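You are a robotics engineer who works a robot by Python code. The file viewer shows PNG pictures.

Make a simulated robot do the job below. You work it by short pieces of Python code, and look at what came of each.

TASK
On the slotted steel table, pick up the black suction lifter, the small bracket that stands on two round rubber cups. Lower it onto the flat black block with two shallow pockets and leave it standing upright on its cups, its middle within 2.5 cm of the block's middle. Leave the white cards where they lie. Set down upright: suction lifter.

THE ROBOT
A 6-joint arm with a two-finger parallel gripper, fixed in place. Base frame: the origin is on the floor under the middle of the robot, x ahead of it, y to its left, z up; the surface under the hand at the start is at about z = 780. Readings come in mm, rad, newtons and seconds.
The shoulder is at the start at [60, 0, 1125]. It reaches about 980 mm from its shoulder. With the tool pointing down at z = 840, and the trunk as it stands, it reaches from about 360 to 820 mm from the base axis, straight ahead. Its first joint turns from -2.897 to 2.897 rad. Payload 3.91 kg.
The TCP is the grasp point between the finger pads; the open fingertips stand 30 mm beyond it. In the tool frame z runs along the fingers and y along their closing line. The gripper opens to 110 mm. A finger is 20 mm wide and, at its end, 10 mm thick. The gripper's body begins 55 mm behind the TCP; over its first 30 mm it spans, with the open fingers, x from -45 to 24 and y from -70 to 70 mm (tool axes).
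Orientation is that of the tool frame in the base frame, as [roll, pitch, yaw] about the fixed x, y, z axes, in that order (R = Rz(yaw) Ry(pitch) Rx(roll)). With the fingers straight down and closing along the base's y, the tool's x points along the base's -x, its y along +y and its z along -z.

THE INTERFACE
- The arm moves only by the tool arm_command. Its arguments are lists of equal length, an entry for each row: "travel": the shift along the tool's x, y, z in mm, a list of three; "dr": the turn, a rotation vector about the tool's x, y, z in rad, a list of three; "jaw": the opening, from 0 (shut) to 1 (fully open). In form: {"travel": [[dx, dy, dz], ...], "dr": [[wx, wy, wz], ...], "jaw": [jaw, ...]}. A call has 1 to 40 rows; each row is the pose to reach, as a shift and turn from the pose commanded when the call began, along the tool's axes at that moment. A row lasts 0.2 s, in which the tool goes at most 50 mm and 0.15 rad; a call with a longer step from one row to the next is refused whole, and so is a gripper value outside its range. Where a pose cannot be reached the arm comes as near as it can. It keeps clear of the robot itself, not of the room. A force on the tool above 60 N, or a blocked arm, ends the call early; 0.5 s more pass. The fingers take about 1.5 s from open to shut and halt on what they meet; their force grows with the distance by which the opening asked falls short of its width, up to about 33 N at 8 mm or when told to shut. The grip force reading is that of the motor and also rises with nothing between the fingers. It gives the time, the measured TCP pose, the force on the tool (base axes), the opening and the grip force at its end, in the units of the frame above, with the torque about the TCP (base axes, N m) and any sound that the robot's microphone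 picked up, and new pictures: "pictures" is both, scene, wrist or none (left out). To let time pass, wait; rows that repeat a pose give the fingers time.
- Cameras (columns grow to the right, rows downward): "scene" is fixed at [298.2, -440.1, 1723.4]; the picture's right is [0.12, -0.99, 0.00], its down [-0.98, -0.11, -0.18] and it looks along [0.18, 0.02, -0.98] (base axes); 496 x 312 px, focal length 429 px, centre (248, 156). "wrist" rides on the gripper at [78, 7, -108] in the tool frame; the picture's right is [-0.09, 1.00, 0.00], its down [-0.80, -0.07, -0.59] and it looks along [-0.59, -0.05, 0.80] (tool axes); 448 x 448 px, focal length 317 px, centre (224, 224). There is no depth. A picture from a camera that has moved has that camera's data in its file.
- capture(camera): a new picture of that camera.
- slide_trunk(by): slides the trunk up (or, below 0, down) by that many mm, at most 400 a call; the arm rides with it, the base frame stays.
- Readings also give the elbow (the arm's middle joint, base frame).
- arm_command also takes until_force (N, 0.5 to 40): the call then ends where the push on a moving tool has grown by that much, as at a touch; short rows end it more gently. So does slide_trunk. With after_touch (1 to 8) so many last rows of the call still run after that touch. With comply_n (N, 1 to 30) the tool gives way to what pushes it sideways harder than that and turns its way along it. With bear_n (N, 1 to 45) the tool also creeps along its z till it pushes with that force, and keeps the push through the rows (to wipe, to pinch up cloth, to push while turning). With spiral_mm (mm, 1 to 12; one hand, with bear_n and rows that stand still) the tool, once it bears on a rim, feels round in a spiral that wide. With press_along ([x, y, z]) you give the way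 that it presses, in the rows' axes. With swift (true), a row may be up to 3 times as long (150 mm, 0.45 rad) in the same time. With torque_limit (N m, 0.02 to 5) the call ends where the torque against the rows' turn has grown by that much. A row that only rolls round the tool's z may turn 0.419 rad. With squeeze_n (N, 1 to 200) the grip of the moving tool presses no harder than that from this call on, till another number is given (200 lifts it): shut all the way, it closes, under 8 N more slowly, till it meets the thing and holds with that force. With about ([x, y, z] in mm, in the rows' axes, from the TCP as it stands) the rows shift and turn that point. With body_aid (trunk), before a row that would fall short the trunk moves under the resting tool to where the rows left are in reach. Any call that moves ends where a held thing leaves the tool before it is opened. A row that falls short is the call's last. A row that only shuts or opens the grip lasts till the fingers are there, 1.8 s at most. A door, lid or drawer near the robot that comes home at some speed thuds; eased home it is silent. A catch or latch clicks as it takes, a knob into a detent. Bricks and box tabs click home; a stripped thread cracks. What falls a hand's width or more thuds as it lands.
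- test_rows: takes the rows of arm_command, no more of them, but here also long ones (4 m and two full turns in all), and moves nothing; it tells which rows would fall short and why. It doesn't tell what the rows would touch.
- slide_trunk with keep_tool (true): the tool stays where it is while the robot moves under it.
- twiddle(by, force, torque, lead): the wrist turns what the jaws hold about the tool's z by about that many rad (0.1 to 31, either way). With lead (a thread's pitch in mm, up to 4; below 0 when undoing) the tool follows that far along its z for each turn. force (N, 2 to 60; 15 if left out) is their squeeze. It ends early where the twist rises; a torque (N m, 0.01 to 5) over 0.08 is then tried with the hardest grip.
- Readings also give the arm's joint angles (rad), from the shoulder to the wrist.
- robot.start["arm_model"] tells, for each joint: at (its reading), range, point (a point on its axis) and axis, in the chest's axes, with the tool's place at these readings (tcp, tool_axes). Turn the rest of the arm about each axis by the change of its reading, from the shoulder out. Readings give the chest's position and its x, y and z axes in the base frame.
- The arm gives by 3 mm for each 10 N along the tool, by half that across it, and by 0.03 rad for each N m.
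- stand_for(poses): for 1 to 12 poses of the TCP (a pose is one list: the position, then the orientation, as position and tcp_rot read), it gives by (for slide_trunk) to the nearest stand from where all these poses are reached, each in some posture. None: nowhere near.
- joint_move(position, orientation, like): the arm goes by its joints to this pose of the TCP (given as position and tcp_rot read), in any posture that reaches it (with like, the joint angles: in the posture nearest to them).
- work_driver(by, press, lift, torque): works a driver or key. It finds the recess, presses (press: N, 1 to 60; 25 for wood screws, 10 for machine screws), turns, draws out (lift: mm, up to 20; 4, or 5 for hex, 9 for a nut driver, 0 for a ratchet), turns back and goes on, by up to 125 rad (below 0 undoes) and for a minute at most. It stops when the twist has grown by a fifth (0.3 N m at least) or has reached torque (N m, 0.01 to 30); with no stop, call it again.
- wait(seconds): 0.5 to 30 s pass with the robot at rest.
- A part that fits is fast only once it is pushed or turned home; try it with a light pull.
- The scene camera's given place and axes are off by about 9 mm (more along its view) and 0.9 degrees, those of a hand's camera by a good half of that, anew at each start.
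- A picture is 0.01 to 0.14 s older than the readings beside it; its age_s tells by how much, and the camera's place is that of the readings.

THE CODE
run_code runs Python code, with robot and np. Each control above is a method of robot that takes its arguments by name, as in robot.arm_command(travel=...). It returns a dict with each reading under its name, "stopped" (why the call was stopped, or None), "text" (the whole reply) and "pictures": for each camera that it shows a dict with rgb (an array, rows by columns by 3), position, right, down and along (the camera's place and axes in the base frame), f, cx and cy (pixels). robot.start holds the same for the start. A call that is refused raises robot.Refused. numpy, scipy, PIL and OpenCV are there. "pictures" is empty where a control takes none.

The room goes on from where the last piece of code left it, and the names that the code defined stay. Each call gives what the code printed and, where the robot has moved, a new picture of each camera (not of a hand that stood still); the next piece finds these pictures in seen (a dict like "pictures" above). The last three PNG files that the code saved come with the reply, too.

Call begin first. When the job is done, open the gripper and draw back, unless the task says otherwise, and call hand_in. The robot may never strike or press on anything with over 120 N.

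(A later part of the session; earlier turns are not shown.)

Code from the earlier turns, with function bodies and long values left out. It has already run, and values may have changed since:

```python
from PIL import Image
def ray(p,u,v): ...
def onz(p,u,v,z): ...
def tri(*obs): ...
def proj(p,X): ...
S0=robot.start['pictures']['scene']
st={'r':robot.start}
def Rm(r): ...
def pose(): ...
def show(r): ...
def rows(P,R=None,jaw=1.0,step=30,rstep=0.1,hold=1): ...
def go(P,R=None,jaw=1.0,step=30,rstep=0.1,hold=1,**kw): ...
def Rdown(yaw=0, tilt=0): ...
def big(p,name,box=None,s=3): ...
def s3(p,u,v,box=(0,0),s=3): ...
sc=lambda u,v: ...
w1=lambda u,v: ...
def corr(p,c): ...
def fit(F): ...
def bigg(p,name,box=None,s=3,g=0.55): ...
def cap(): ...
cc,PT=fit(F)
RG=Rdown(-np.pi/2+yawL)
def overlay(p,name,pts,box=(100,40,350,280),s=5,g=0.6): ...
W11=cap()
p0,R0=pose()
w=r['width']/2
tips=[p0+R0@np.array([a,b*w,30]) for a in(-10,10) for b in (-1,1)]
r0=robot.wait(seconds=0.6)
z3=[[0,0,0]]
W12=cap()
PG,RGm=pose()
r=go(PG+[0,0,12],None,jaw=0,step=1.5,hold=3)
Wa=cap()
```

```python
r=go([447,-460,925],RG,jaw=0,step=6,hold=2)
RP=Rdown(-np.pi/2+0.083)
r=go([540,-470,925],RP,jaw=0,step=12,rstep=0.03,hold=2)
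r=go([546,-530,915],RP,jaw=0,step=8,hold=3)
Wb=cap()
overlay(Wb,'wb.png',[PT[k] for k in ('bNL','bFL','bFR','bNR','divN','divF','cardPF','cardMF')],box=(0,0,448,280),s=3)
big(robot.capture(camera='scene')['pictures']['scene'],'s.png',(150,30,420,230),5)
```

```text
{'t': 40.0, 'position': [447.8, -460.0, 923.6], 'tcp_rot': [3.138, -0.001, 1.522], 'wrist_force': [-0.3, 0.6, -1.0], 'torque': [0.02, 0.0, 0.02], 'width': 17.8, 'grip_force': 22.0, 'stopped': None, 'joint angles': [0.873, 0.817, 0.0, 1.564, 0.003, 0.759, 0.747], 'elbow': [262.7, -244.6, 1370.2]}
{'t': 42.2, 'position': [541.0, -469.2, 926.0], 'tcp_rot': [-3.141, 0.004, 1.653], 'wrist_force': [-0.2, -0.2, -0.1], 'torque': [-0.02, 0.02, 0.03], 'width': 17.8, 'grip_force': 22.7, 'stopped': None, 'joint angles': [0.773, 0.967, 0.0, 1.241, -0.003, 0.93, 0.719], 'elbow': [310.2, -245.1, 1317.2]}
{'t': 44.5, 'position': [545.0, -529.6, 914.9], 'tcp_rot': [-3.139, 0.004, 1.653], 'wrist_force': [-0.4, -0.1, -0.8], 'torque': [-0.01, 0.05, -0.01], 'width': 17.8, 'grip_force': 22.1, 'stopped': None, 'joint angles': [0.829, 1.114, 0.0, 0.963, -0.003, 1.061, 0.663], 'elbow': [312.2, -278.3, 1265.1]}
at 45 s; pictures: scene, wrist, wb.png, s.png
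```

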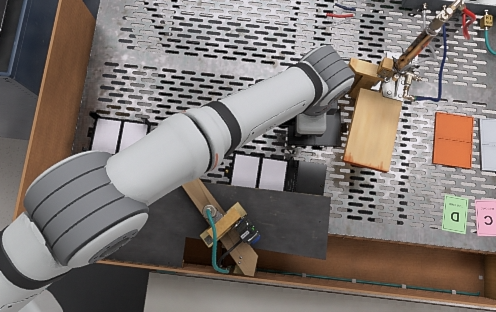

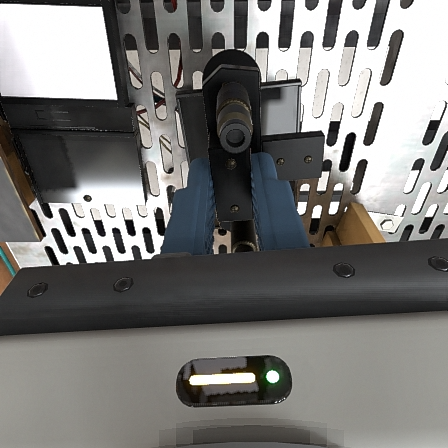

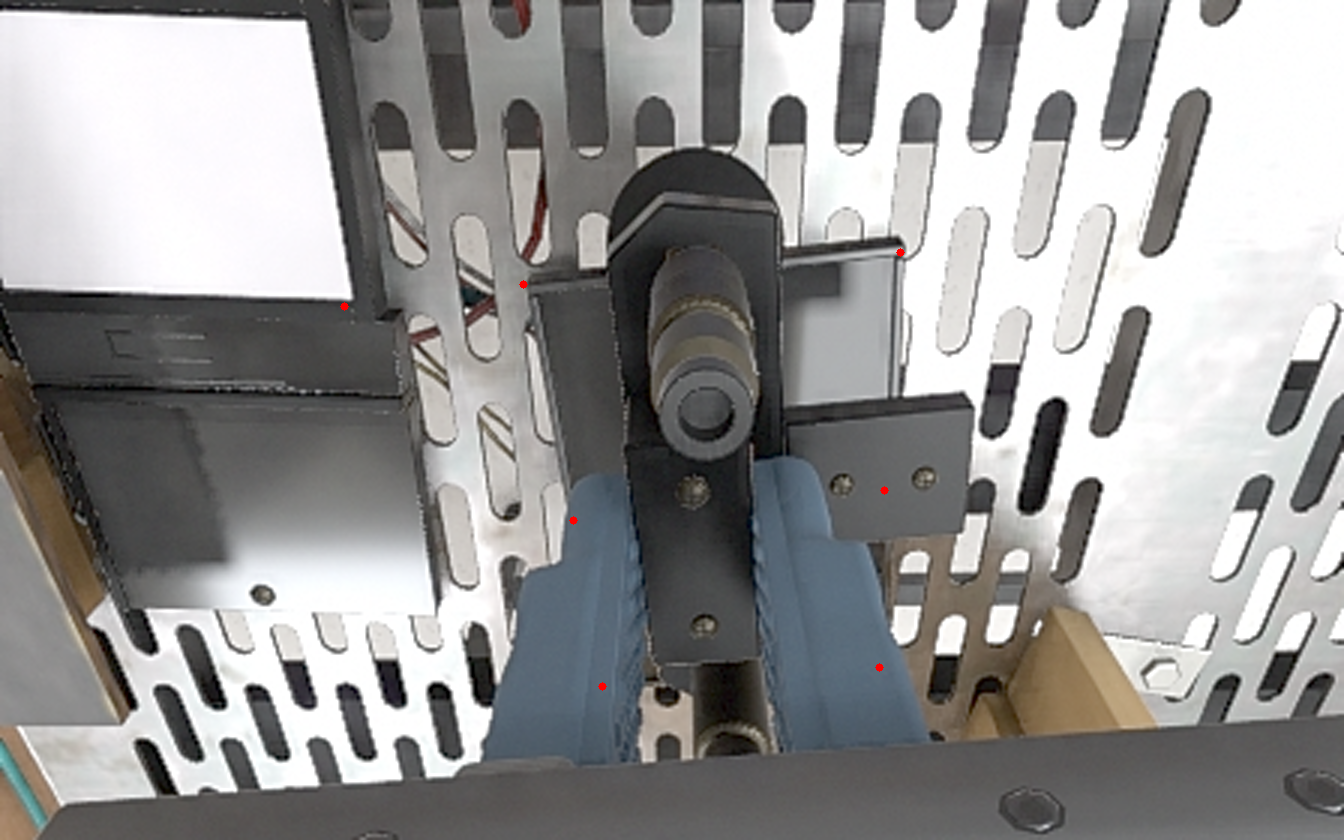

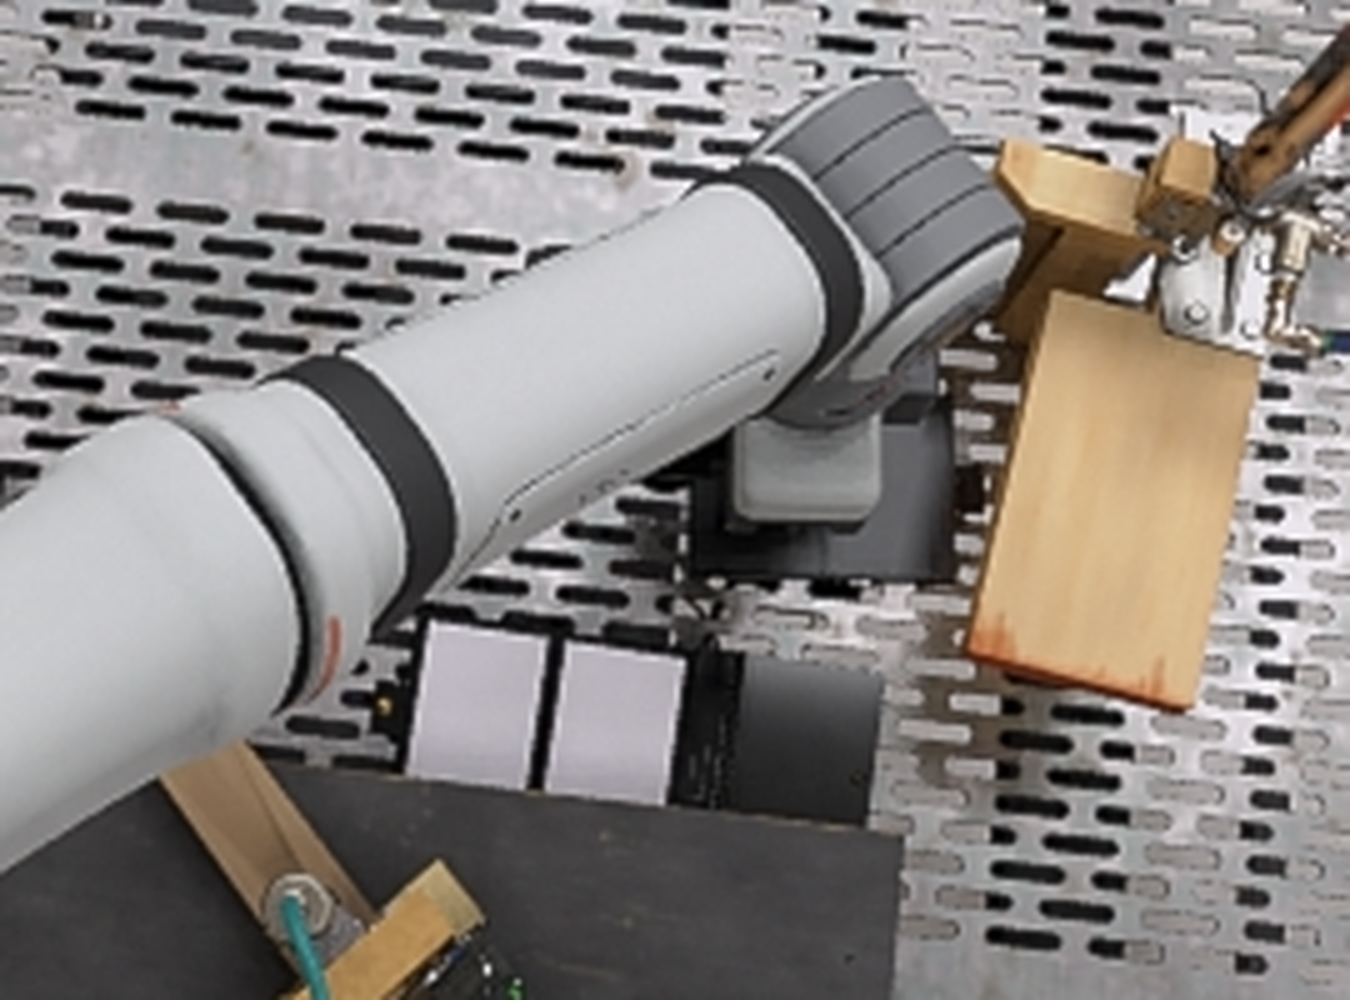

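```python
r=go([546.5,-548,888],RP,jaw=0,step=5,hold=2,until_force=4)
if not r['stopped']:
    r=go([547,-566,884],RP,jaw=0,step=3,hold=3,until_force=4)
Wc=cap()
overlay(Wc,'wc.png',[PT[k] for k in ('bNL','bFL','bFR','bNR','divN','divF')],box=(100,0,400,280),s=4)
big(robot.capture(camera='scene')['pictures']['scene'],'s.png',(220,30,420,200),6)
```

```text
{'t': 46.5, 'position': [547.8, -548.6, 888.0], 'tcp_rot': [-3.141, -0.005, 1.653], 'wrist_force': [0.1, -0.6, -0.7], 'torque': [0.02, -0.02, 0.01], 'width': 17.8, 'grip_force': 21.8, 'stopped': None, 'joint angles': [0.845, 1.215, 0.0, 0.833, 0.002, 1.1, 0.642], 'elbow': [312.8, -290.1, 1226.8]}
{'t': 48.5, 'position': [545.8, -565.8, 884.0], 'tcp_rot': [3.134, 0.002, 1.654], 'wrist_force': [-0.6, 0.8, -1.0], 'torque': [0.02, 0.02, -0.02], 'width': 17.8, 'grip_force': 21.9, 'stopped': None, 'joint angles': [0.864, 1.262, 0.0, 0.744, 0.005, 1.131, 0.623], 'elbow': [314.2, -297.6, 1211.0]}
at 49 s; pictures: scene, wrist, wc.png, s.png
```

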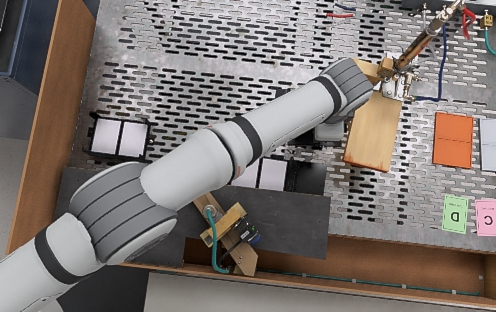

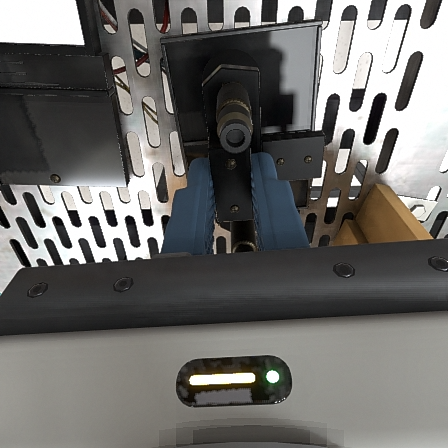

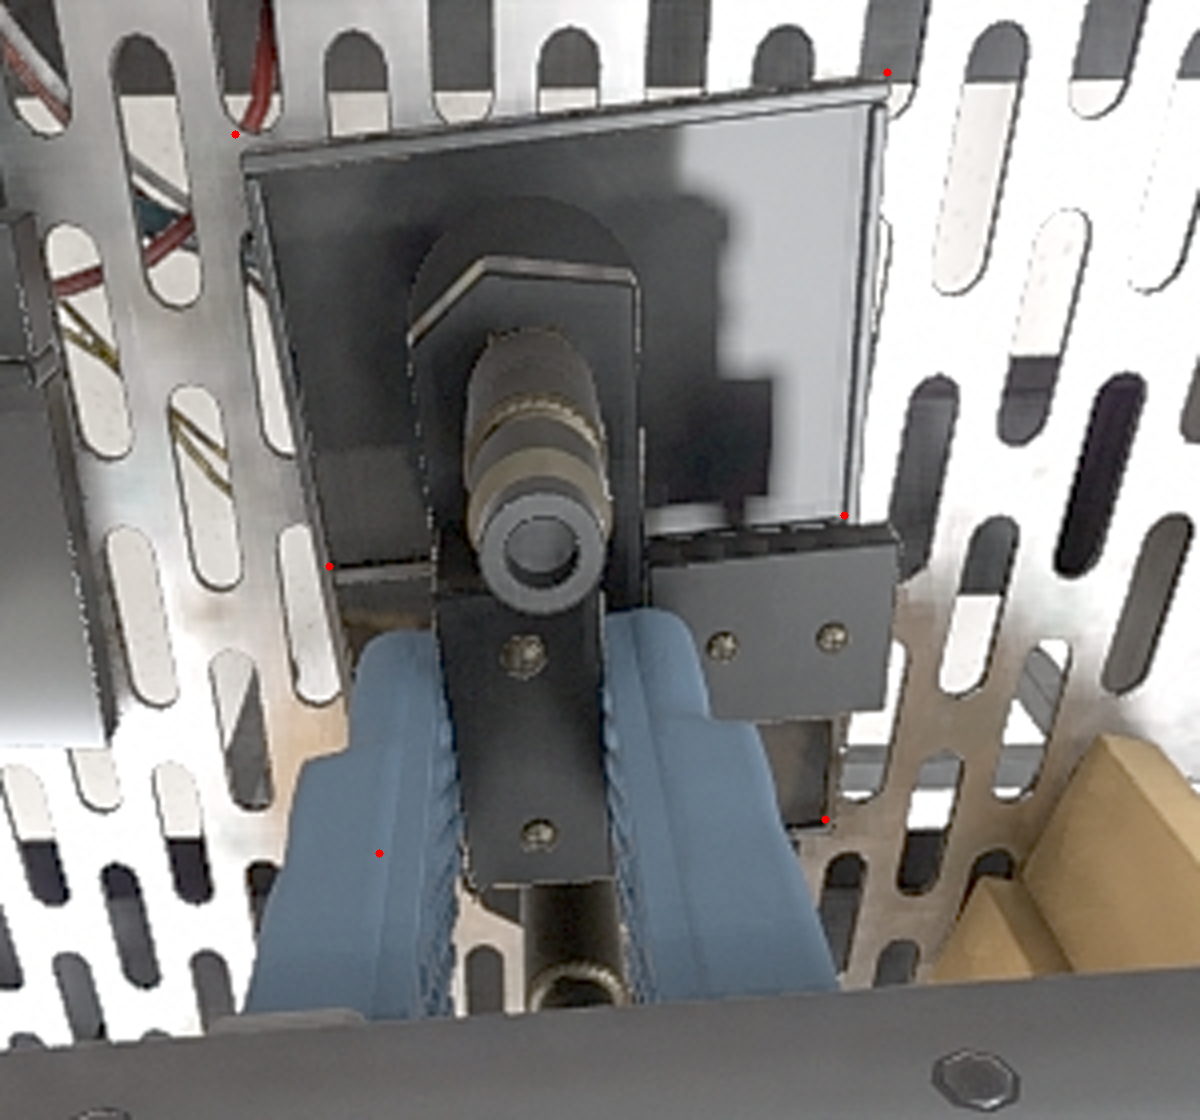

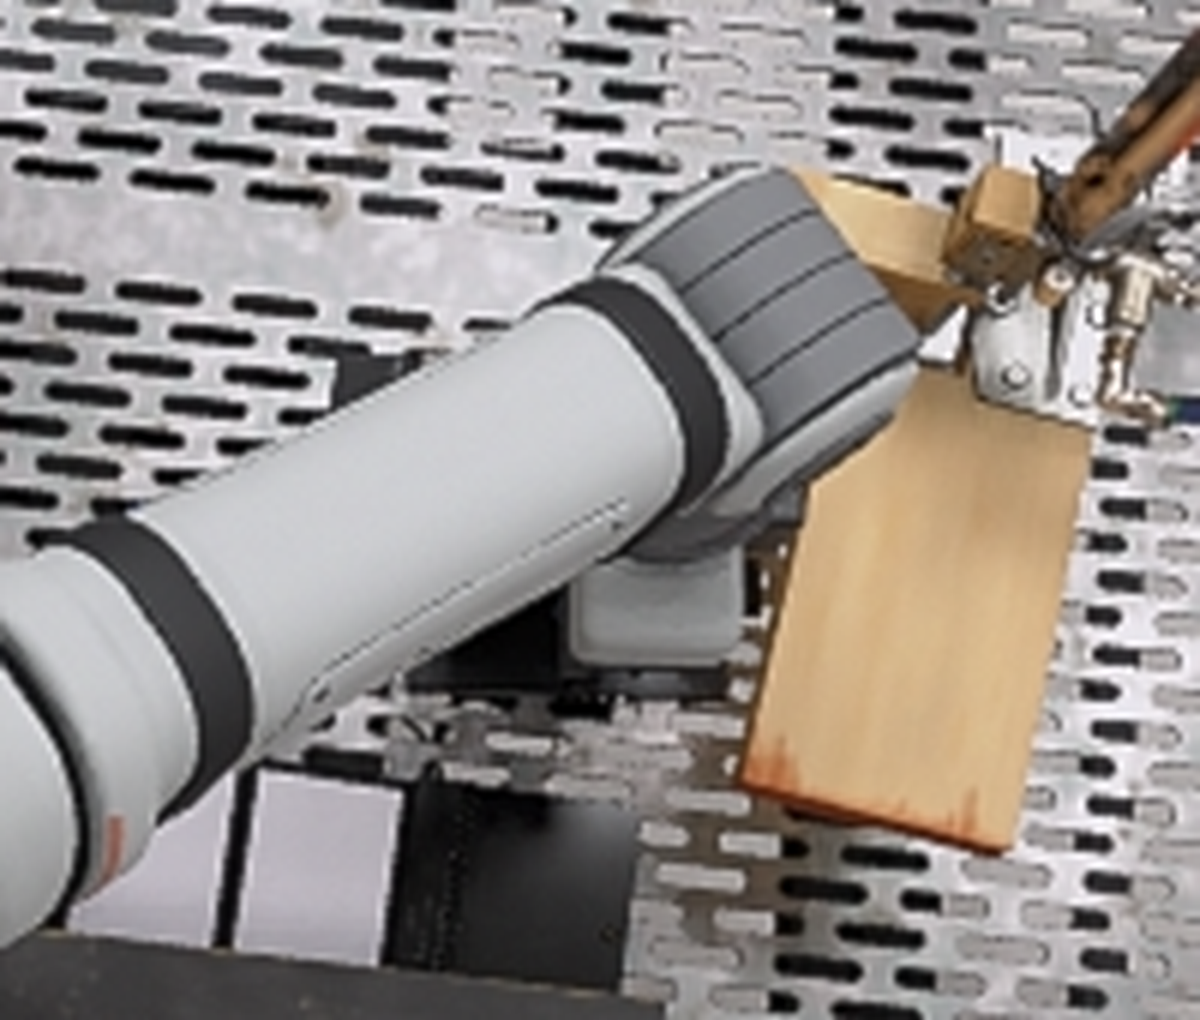

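```python
q=corr(Wc,cc); p0,R0=pose()
for n,uv in dict(NLin=(257,178),FLin=(873,108),divN=(333,577),FR=(830,830)).items():
    X=onz(q,*s3(None,*uv,(100,0),4)[1:],807); print(n,X.round(1),(R0.T@(X-p0)).round(1))
q=corr(W12,cc)
for uv in [(660,47),(513,190),(805,200),(560,85),(765,90)]:
    X=onz(q,*s3(None,*uv,(100,40),5)[1:],812); print(X.round(1),(RGm.T@(X-PG)).round(1))
for k in('postP','postM'):print(k,(RGm.T@(PT[k]-PG)).round(1))
```

```text
NLin [ 510.9 -516.9  807. ] [ 51.7 -31.3  76.7]
FLin [ 590.8 -510.3  807. ] [51.7 48.9 77.3]
divN [ 515.8 -572.2  807. ] [ -3.8 -31.   76.8]
FR [ 601.3 -622.   807. ] [-60.4  50.   77.5]
[ 451.8 -410.8  812. ] [49.3  5.4 62. ]
[ 435.3 -421.6  812. ] [ 37.8 -10.7  62.1]
[ 464.9 -426.6  812. ] [34.  19.1 62. ]
[ 441.6 -412.7  812. ] [47.  -4.7 62.1]
[ 461.7 -415.9  812. ] [44.6 15.4 62. ]
postP [ 34.6   2.9 -12.6]
postM [-34.    2.5 -12.4]
at 49 s; pictures: none, as the robot has not moved
```

```python
r=go([547.3,-569.2,878],RP,jaw=0,step=2,hold=3,until_force=4); print(r['text'].split('mean force')[1][:30])
p0,R0=pose()
r=go(p0+[0,0,-18],None,jaw=0,step=0.7,hold=0,until_force=2.5); print(r['text'])
r=robot.wait(seconds=0.8); st['r']=r; print(r['text'])
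Wd=cap()
overlay(Wd,'wd.png',[],box=(100,0,400,280),s=4)
```

```text
{'t': 50.1, 'position': [545.8, -569.4, 877.5], 'tcp_rot': [-3.141, 0.003, 1.652], 'wrist_force': [0.5, 0.2, -0.8], 'torque': [0.01, 0.03, -0.05], 'width': 17.8, 'grip_force': 22.0, 'stopped': None, 'joint angles': [0.864, 1.29, 0.0, 0.702, -0.003, 1.15, 0.627], 'elbow': [318.0, -301.7, 1197.2]}
: [0.18, -0.03, -0.51]
torque:
{'t': 53.9, 'position': [546.4, -569.9, 868.8], 'tcp_rot': [-3.141, 0.003, 1.652], 'wrist_force': [0.0, -0.4, 1.6], 'torque': [0.04, 0.0, 0.04], 'width': 17.8, 'grip_force': 22.2, 'stopped': "stopped in row 16: the force on the tool changed by as much as was asked; the commanded pose now lies on the row's line, as far along as the tool got", 'joint angles': [0.862, 1.312, 0.0, 0.681, -0.002, 1.148, 0.627], 'elbow': [317.5, -300.6, 1196.1]}
t: 53.9
position: [546.4, -569.9, 868.8]
tcp_rot: [-3.141, 0.003, 1.652]
wrist_force: [0.0, -0.4, 1.6]
torque: [0.04, 0.0, 0.04]
width: 17.8
grip_force: 22.2
joint angles: [0.862, 1.312, 0.0, 0.681, -0.002, 1.148, 0.627]
elbow: [317.5, -300.6, 1196.1]
joints allow a turn about the tool's z of: [2.269, -3.491]
trunk travel left (down, up): [-550.0, 60.0]
chest position: [0.3, -0.0, 1125.5]
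chest axes: [[1.0, 0.0, -0.0001], [0.0, 1.0, 0.0], [0.0001, 0.0, 1.0]]
stopped in row 16: the force on the tool changed by as much as was asked; the commanded pose now lies on the row's line, as far along as the tool got
t: 54.7
position: [546.4, -569.9, 868.8]
tcp_rot: [-3.141, 0.003, 1.652]
wrist_force: [-0.4, -0.8, 1.5]
mean force: [-0.13, -0.27, 0.88]
torque: [0.05, -0.04, -0.01]
width: 17.8
grip_force: 22.4
joint angles: [0.862, 1.312, 0.0, 0.681, -0.002, 1.148, 0.627]
elbow: [317.5, -300.6, 1196.1]
trunk travel left (down, up): [-550.0, 60.0]
chest position: [0.3, -0.0, 1125.5]
chest axes: [[1.0, 0.0, -0.0001], [0.0, 1.0, 0.0], [0.0001, 0.0, 1.0]]
at 55 s; pictures: scene, wrist, wd.png
```

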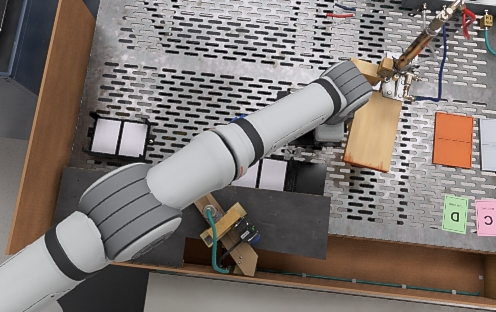

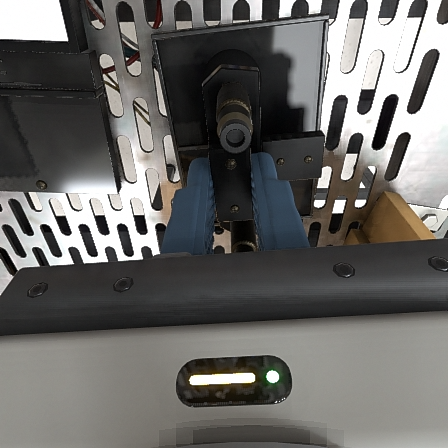

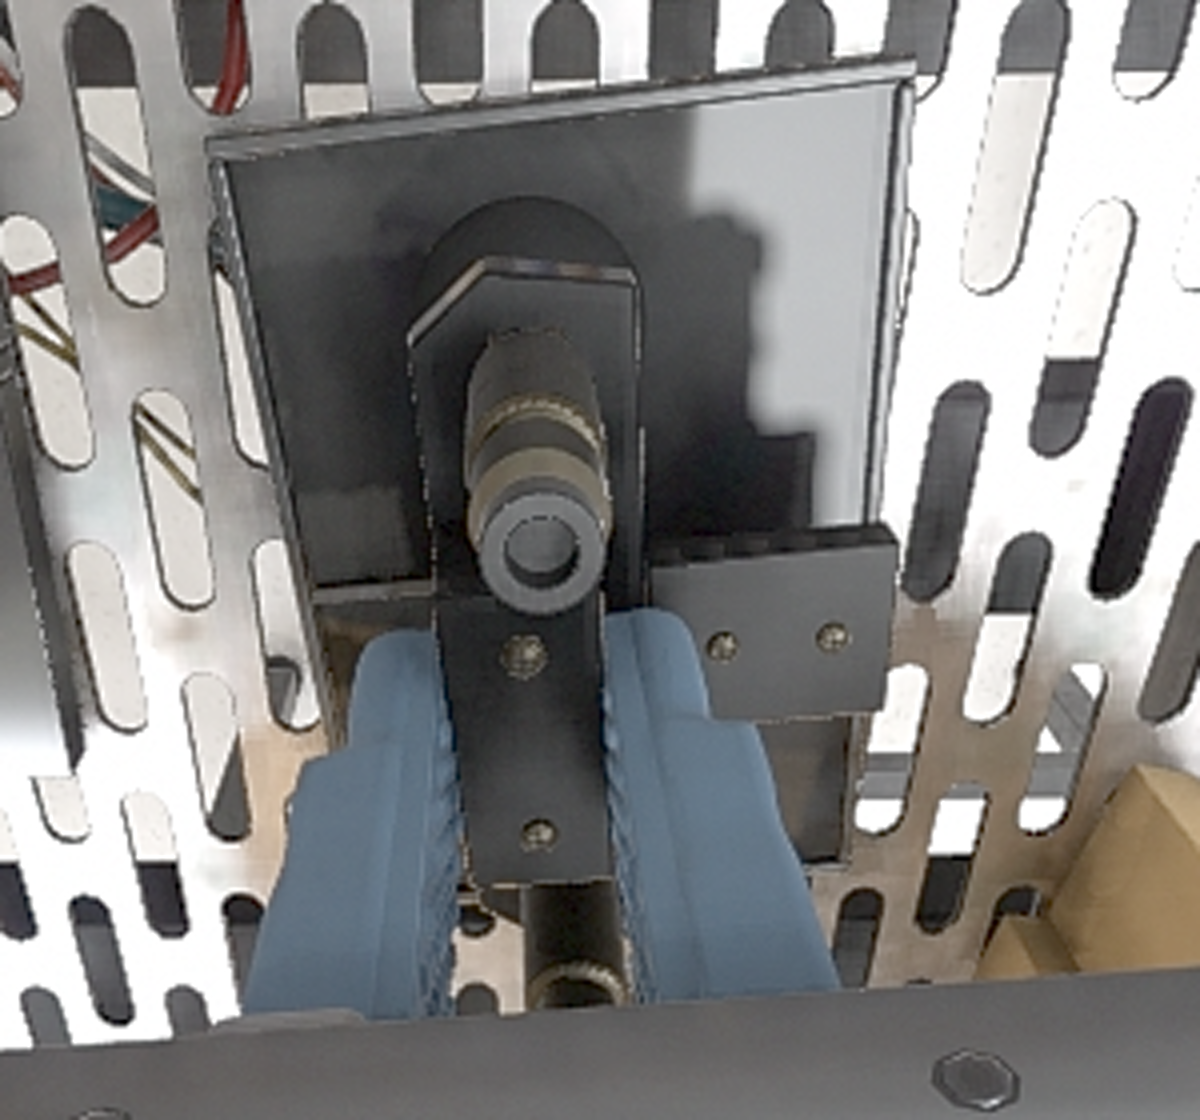

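```python
r=robot.arm_command(travel=z3*9,dr=z3*9,jaw=[0.17,0.2,0.23,0.26,0.3,0.34,0.34,0.34,0.34]); st['r']=r; show(r)
We=cap()
overlay(We,'we.png',[],box=(100,0,400,280),s=4)
```

```text
{'t': 56.9, 'position': [546.4, -569.5, 868.9], 'tcp_rot': [-3.139, 0.001, 1.652], 'wrist_force': [0.6, 1.0, 0.5], 'torque': [-0.01, 0.01, -0.01], 'width': 37.8, 'grip_force': 0.1, 'stopped': None, 'joint angles': [0.862, 1.312, 0.0, 0.682, -0.002, 1.15, 0.627], 'elbow': [317.5, -300.6, 1196.1]}
at 57 s; pictures: scene, wrist, we.png
```

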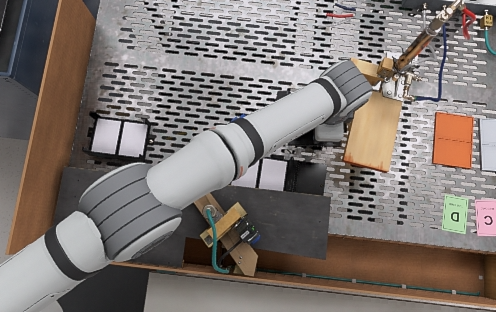

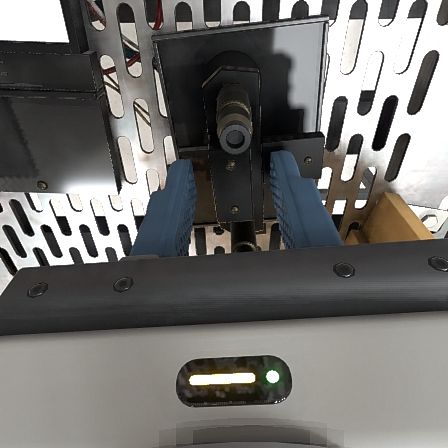

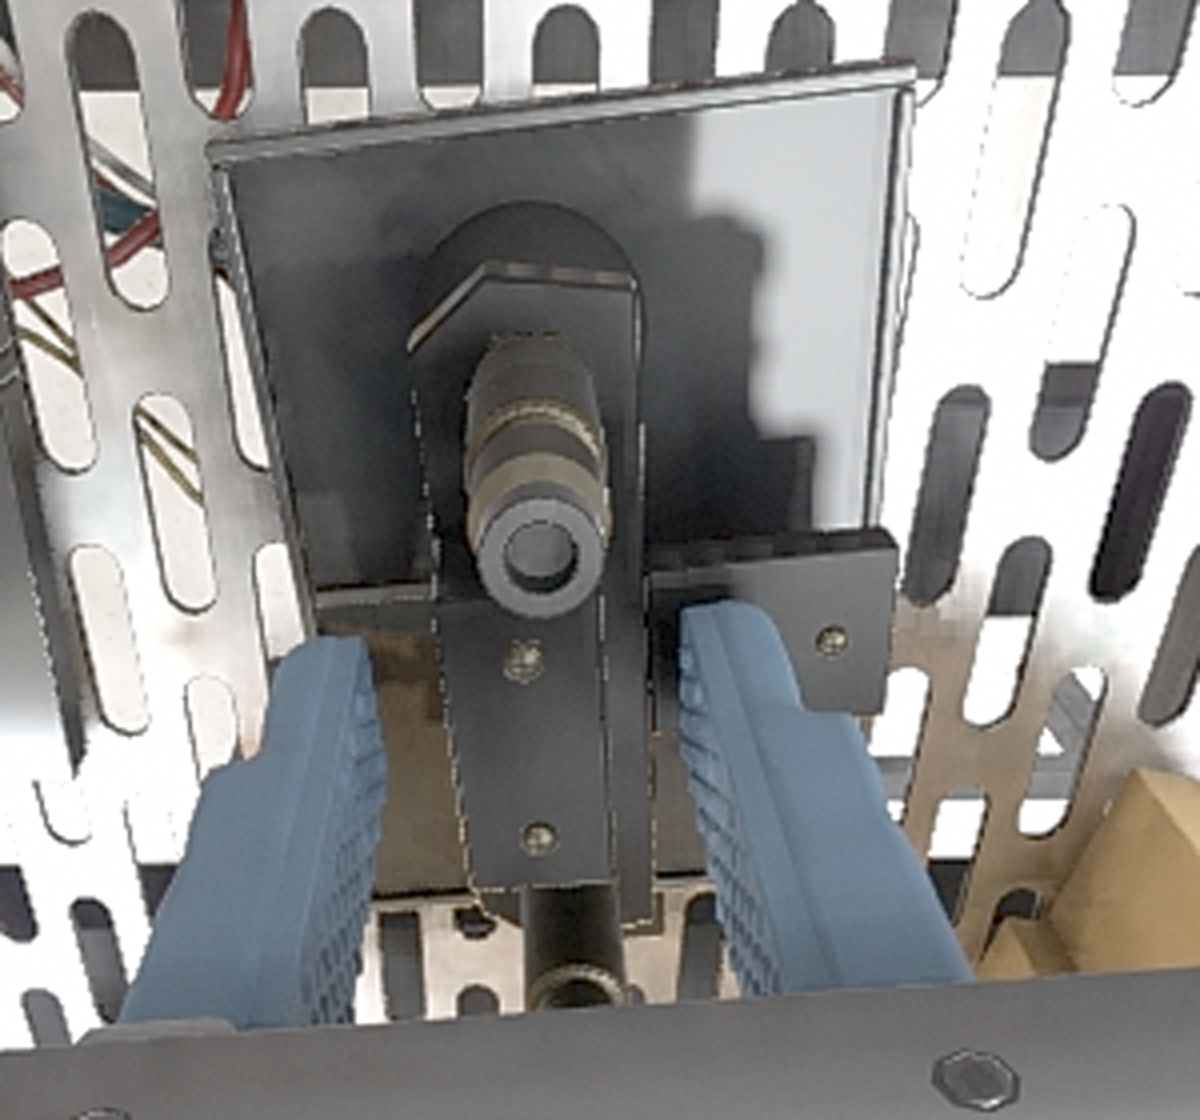

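```python
r=go([546.4,-567,935],RP,jaw=0.34,step=5,hold=1,until_force=4)
if not r['stopped']:
    r=go([546,-540,975],RP,jaw=0.34,step=12,hold=1)
    r=go([550,-510,990],RP,jaw=1,step=10,hold=6)
    Wf=cap(); bigg(Wf,'wf.png',(120,60,340,260),5)
    r=go([480,-490,1000],Rdown(-np.pi/2),jaw=1,step=15,hold=4)
    Wg=cap(); bigg(Wg,'wg.png',(0,0,448,280),3,0.7)
```

```text
{'t': 60.2, 'position': [546.1, -566.6, 934.7], 'tcp_rot': [-3.139, 0.001, 1.652], 'wrist_force': [0.6, 1.1, 0.8], 'torque': [-0.02, -0.01, 0.01], 'width': 37.8, 'grip_force': 0.1, 'stopped': None, 'joint angles': [0.86, 1.206, 0.0, 0.719, -0.002, 1.22, 0.628], 'elbow': [312.6, -292.7, 1231.0]}
{'t': 61.7, 'position': [547.8, -541.3, 975.5], 'tcp_rot': [-3.139, 0.001, 1.652], 'wrist_force': [0.0, -1.4, 0.3], 'torque': [0.01, 0.03, 0.0], 'width': 37.8, 'grip_force': 0.1, 'stopped': None, 'joint angles': [0.836, 1.075, 0.0, 0.873, -0.003, 1.196, 0.654], 'elbow': [310.8, -274.2, 1284.0]}
{'t': 63.8, 'position': [547.8, -508.2, 990.3], 'tcp_rot': [3.137, -0.003, 1.66], 'wrist_force': [0.6, 0.1, 0.2], 'torque': [0.0, 0.02, 0.03], 'width': 110.3, 'grip_force': 0.0, 'stopped': None, 'joint angles': [0.808, 0.984, 0.0, 1.018, 0.007, 1.141, 0.672], 'elbow': [305.4, -257.6, 1317.1]}
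{'t': 65.7, 'position': [481.0, -490.8, 1000.1], 'tcp_rot': [3.139, 0.0, 1.574], 'wrist_force': [-0.9, 0.6, -0.2], 'torque': [0.02, 0.05, -0.03], 'width': 110.3, 'grip_force': 0.0, 'stopped': None, 'joint angles': [0.862, 0.806, 0.0, 1.339, 0.0, 0.995, 0.703], 'elbow': [266.6, -243.3, 1376.9]}
at 66 s; pictures: scene, wrist, wf.png, wg.png
```

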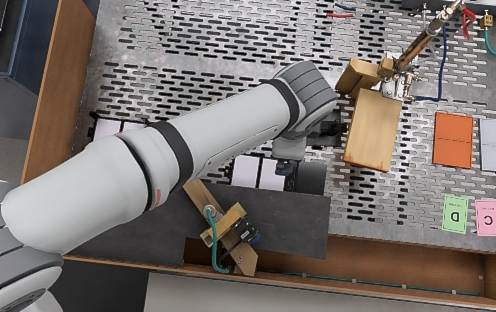

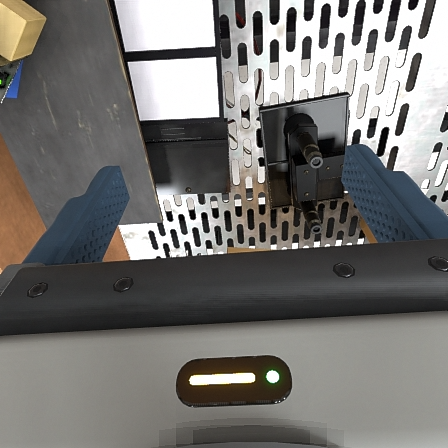

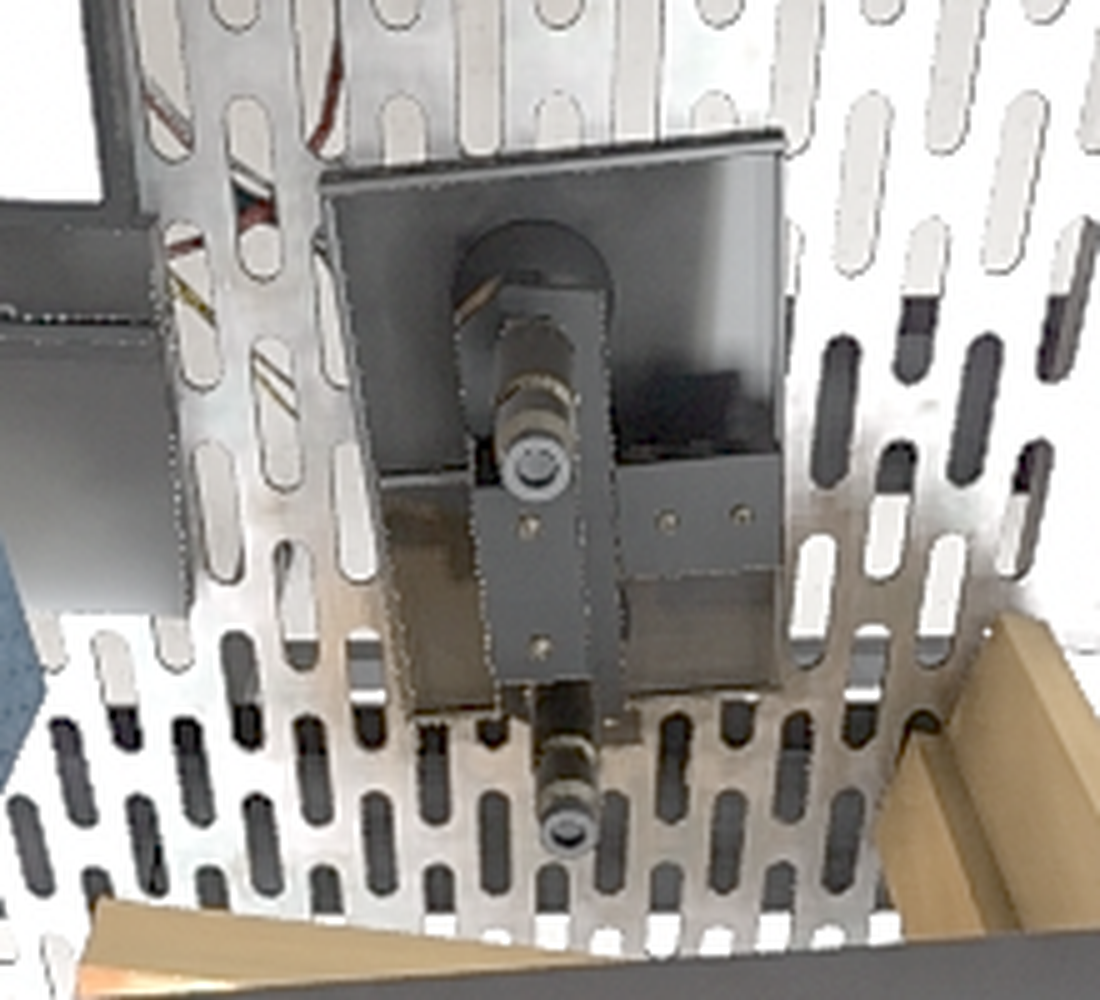

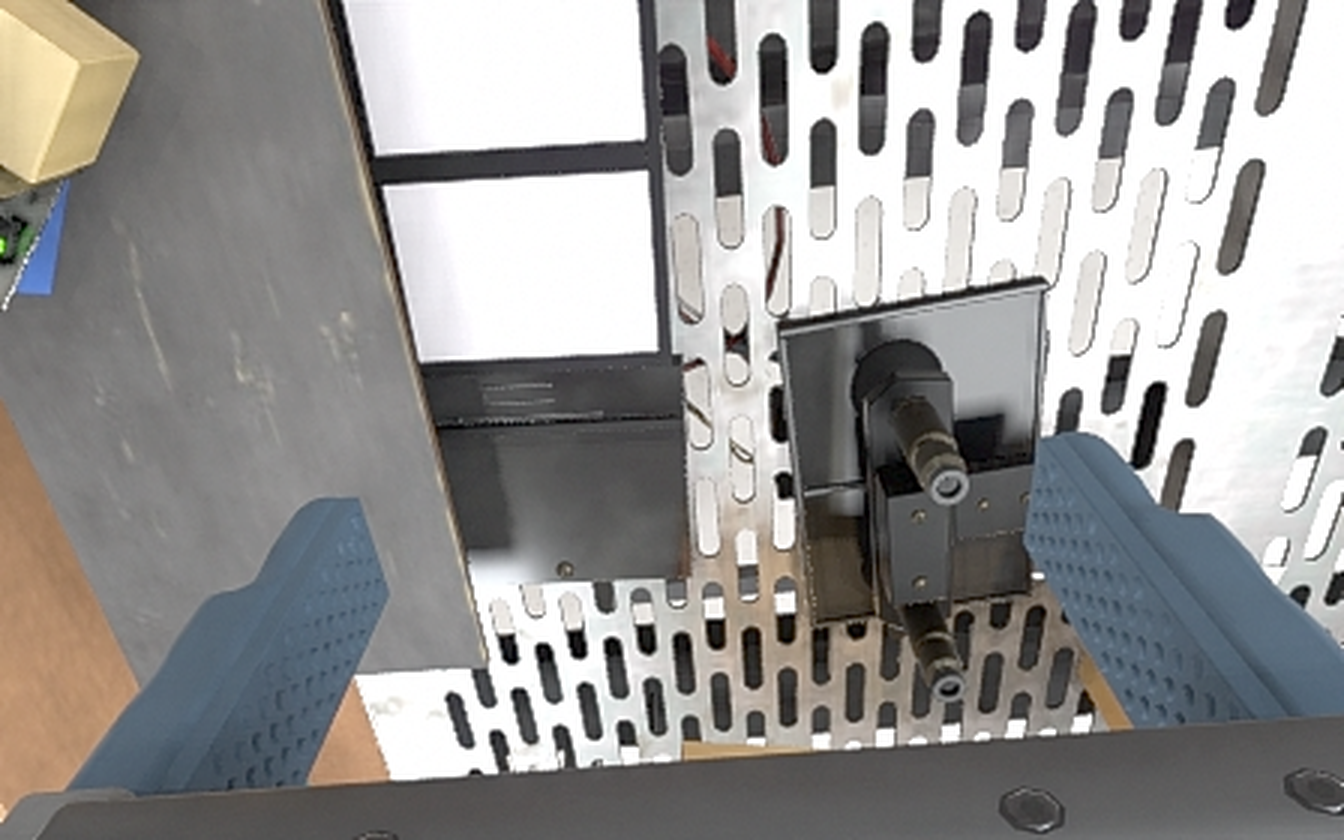

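```python
qf,qg=corr(Wf,cc),corr(Wg,cc)
f_=lambda u,v:s3(qf,u,v,(120,60),5); g_=lambda u,v:s3(qg,u,v)
M={}
for n,a,b in [('postP',(537,466),(949,486)),('postM',(567,832),(947,686)),('scrA',(529,527),(919,516)),('scrB',(541,647),(920,582)),('tabIn',(667,521),(983,505)),
 ('NL',(321,185),(779,331)),('FL',(784,145),(1047,287)),('NR',(413,718),(817,624)),('FR',(780,690),(1031,594))]:
    M[n],e=tri(f_(*a),g_(*b)); print(n,M[n],e)
bm=np.mean([M[k] for k in('NL','FL','NR','FR')],0); lm=(M['postP']+M['postM'])/2
print('block',bm,'cups mid',lm,'off',(lm-bm)[:2])
r=go([470,-470,1100],Rdown(-np.pi/2),step=25)
r=go([250,-462,1120],Rdown(-np.pi/2),step=30)
r=go([140,-462,1110],Rdown(-np.pi/2),step=30)
robot.wait(seconds=2)
SE=robot.capture(camera='scene')['pictures']['scene']
Image.fromarray(np.vstack([S0['rgb'][40:280,60:460],SE['rgb'][40:280,60:460]])).resize((1200,1440),Image.LANCZOS).save('cmp.png')
```

```text
postP [ 547.3 -534.   882.5] [0.3, 0.3]
postM [ 552.5 -603.   881.1] [0.1, 0.1]
scrA [ 546.3 -556.5  856.3] [0.2, 0.2]
scrB [ 548.3 -580.8  855.1] [0.1, 0.1]
tabIn [ 572.  -566.3  834.5] [0.2, 0.2]
NL [ 509.7 -512.8  808.4] [0.2, 0.2]
FL [ 591.5 -506.4  810.6] [0.3, 0.3]
NR [ 521.  -623.2  812.3] [0.1, 0.1]
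FR [ 600.4 -616.9  812.7] [0.2, 0.2]
block [ 555.65  -564.825  811.   ] cups mid [ 549.9 -568.5  881.8] off [-5.75  -3.675]
{'t': 67.2, 'position': [470.8, -469.5, 1099.3], 'tcp_rot': [3.142, 0.0, 1.566], 'wrist_force': [-0.3, -0.3, -0.3], 'torque': [0.01, 0.0, -0.01], 'width': 110.3, 'grip_force': 0.0, 'stopped': None, 'joint angles': [0.852, 0.646, 0.0, 1.349, 0.0, 1.148, 0.724], 'elbow': [234.3, -203.6, 1423.3]}
{'t': 69.4, 'position': [248.9, -461.6, 1121.3], 'tcp_rot': [3.142, 0.0, 1.567], 'wrist_force': [0.5, 0.6, 0.1], 'torque': [0.01, -0.02, 0.02], 'width': 110.3, 'grip_force': 0.1, 'stopped': None, 'joint angles': [1.182, 0.333, 0.0, 1.798, 0.0, 1.011, 0.391], 'elbow': [124.9, -152.3, 1491.6]}
{'t': 70.7, 'position': [142.1, -464.5, 1110.6], 'tcp_rot': [-3.14, -0.002, 1.575], 'wrist_force': [0.1, 0.7, -0.8], 'torque': [0.01, -0.01, -0.01], 'width': 110.3, 'grip_force': 0.0, 'stopped': None, 'joint angles': [1.396, 0.281, 0.0, 1.902, -0.002, 0.958, 0.169], 'elbow': [86.7, -146.0, 1501.3]}
at 73 s; pictures: scene, wrist, cmp.png
```

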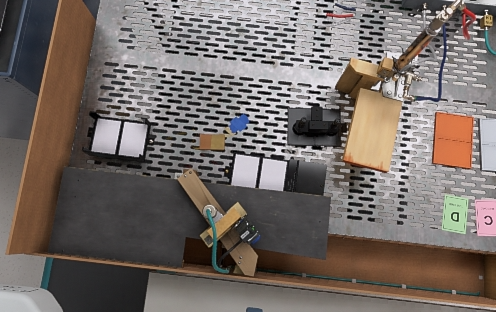

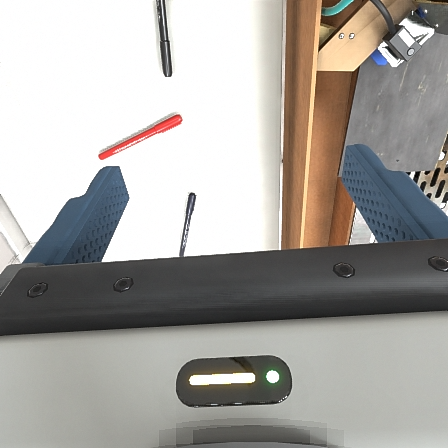

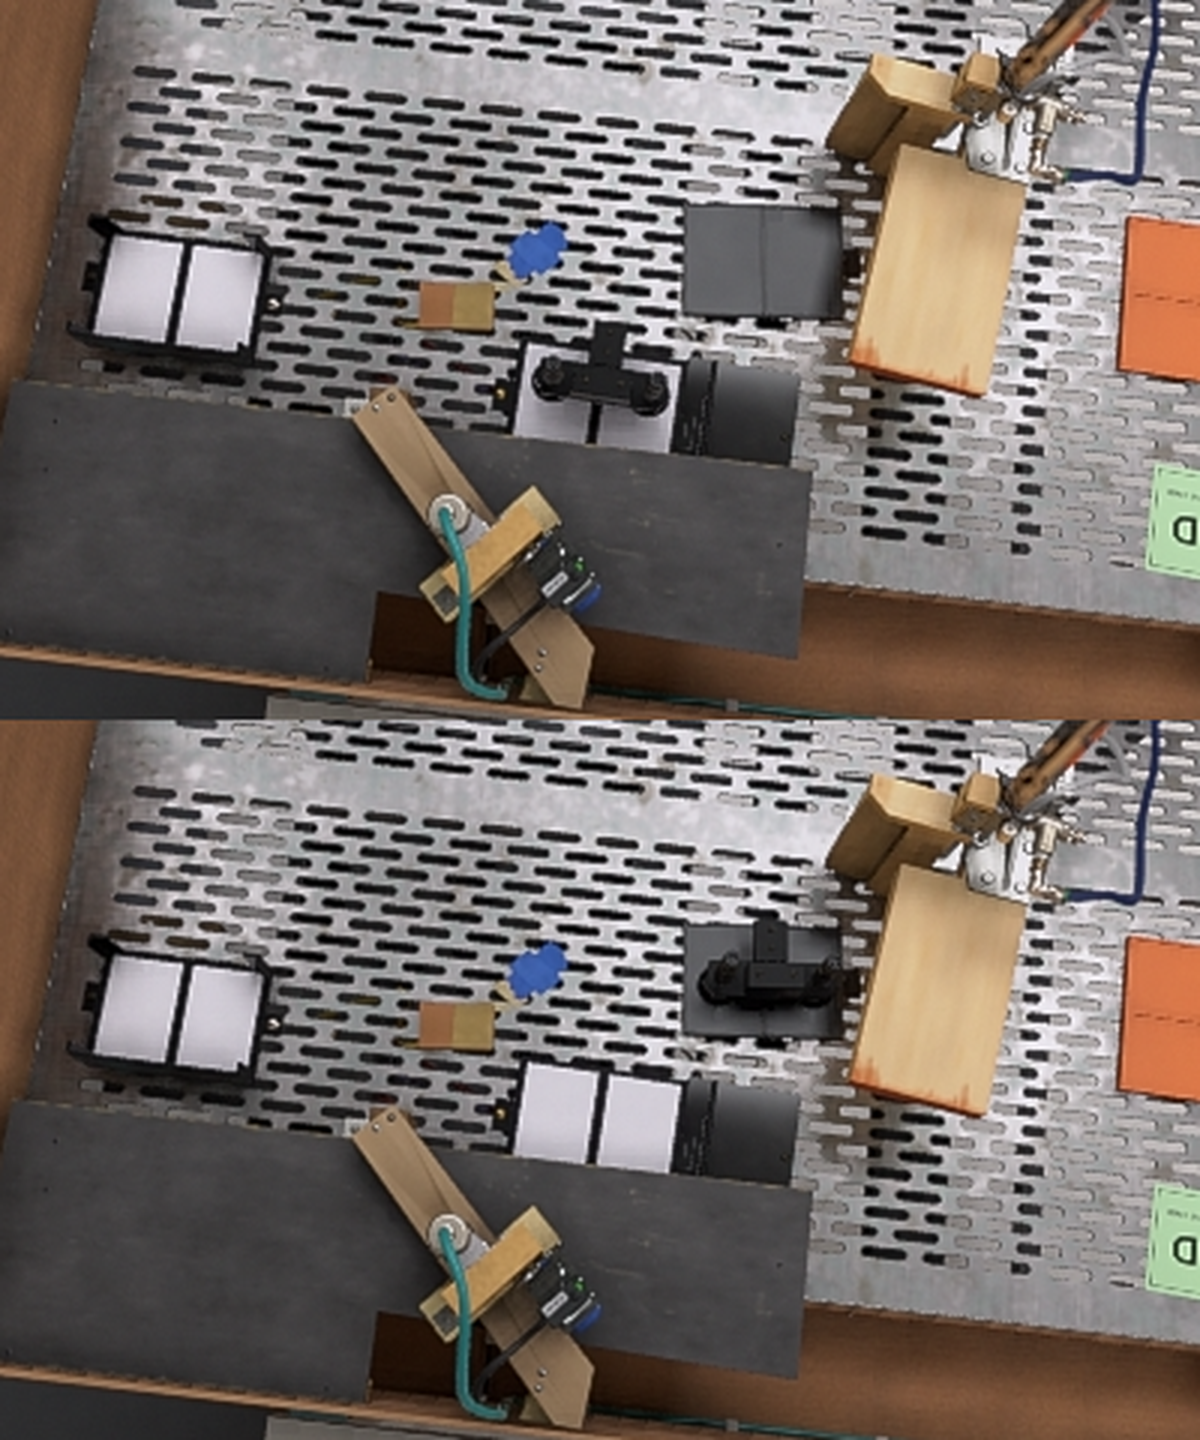

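Request:
hand_in()

```text
Handed in.
```

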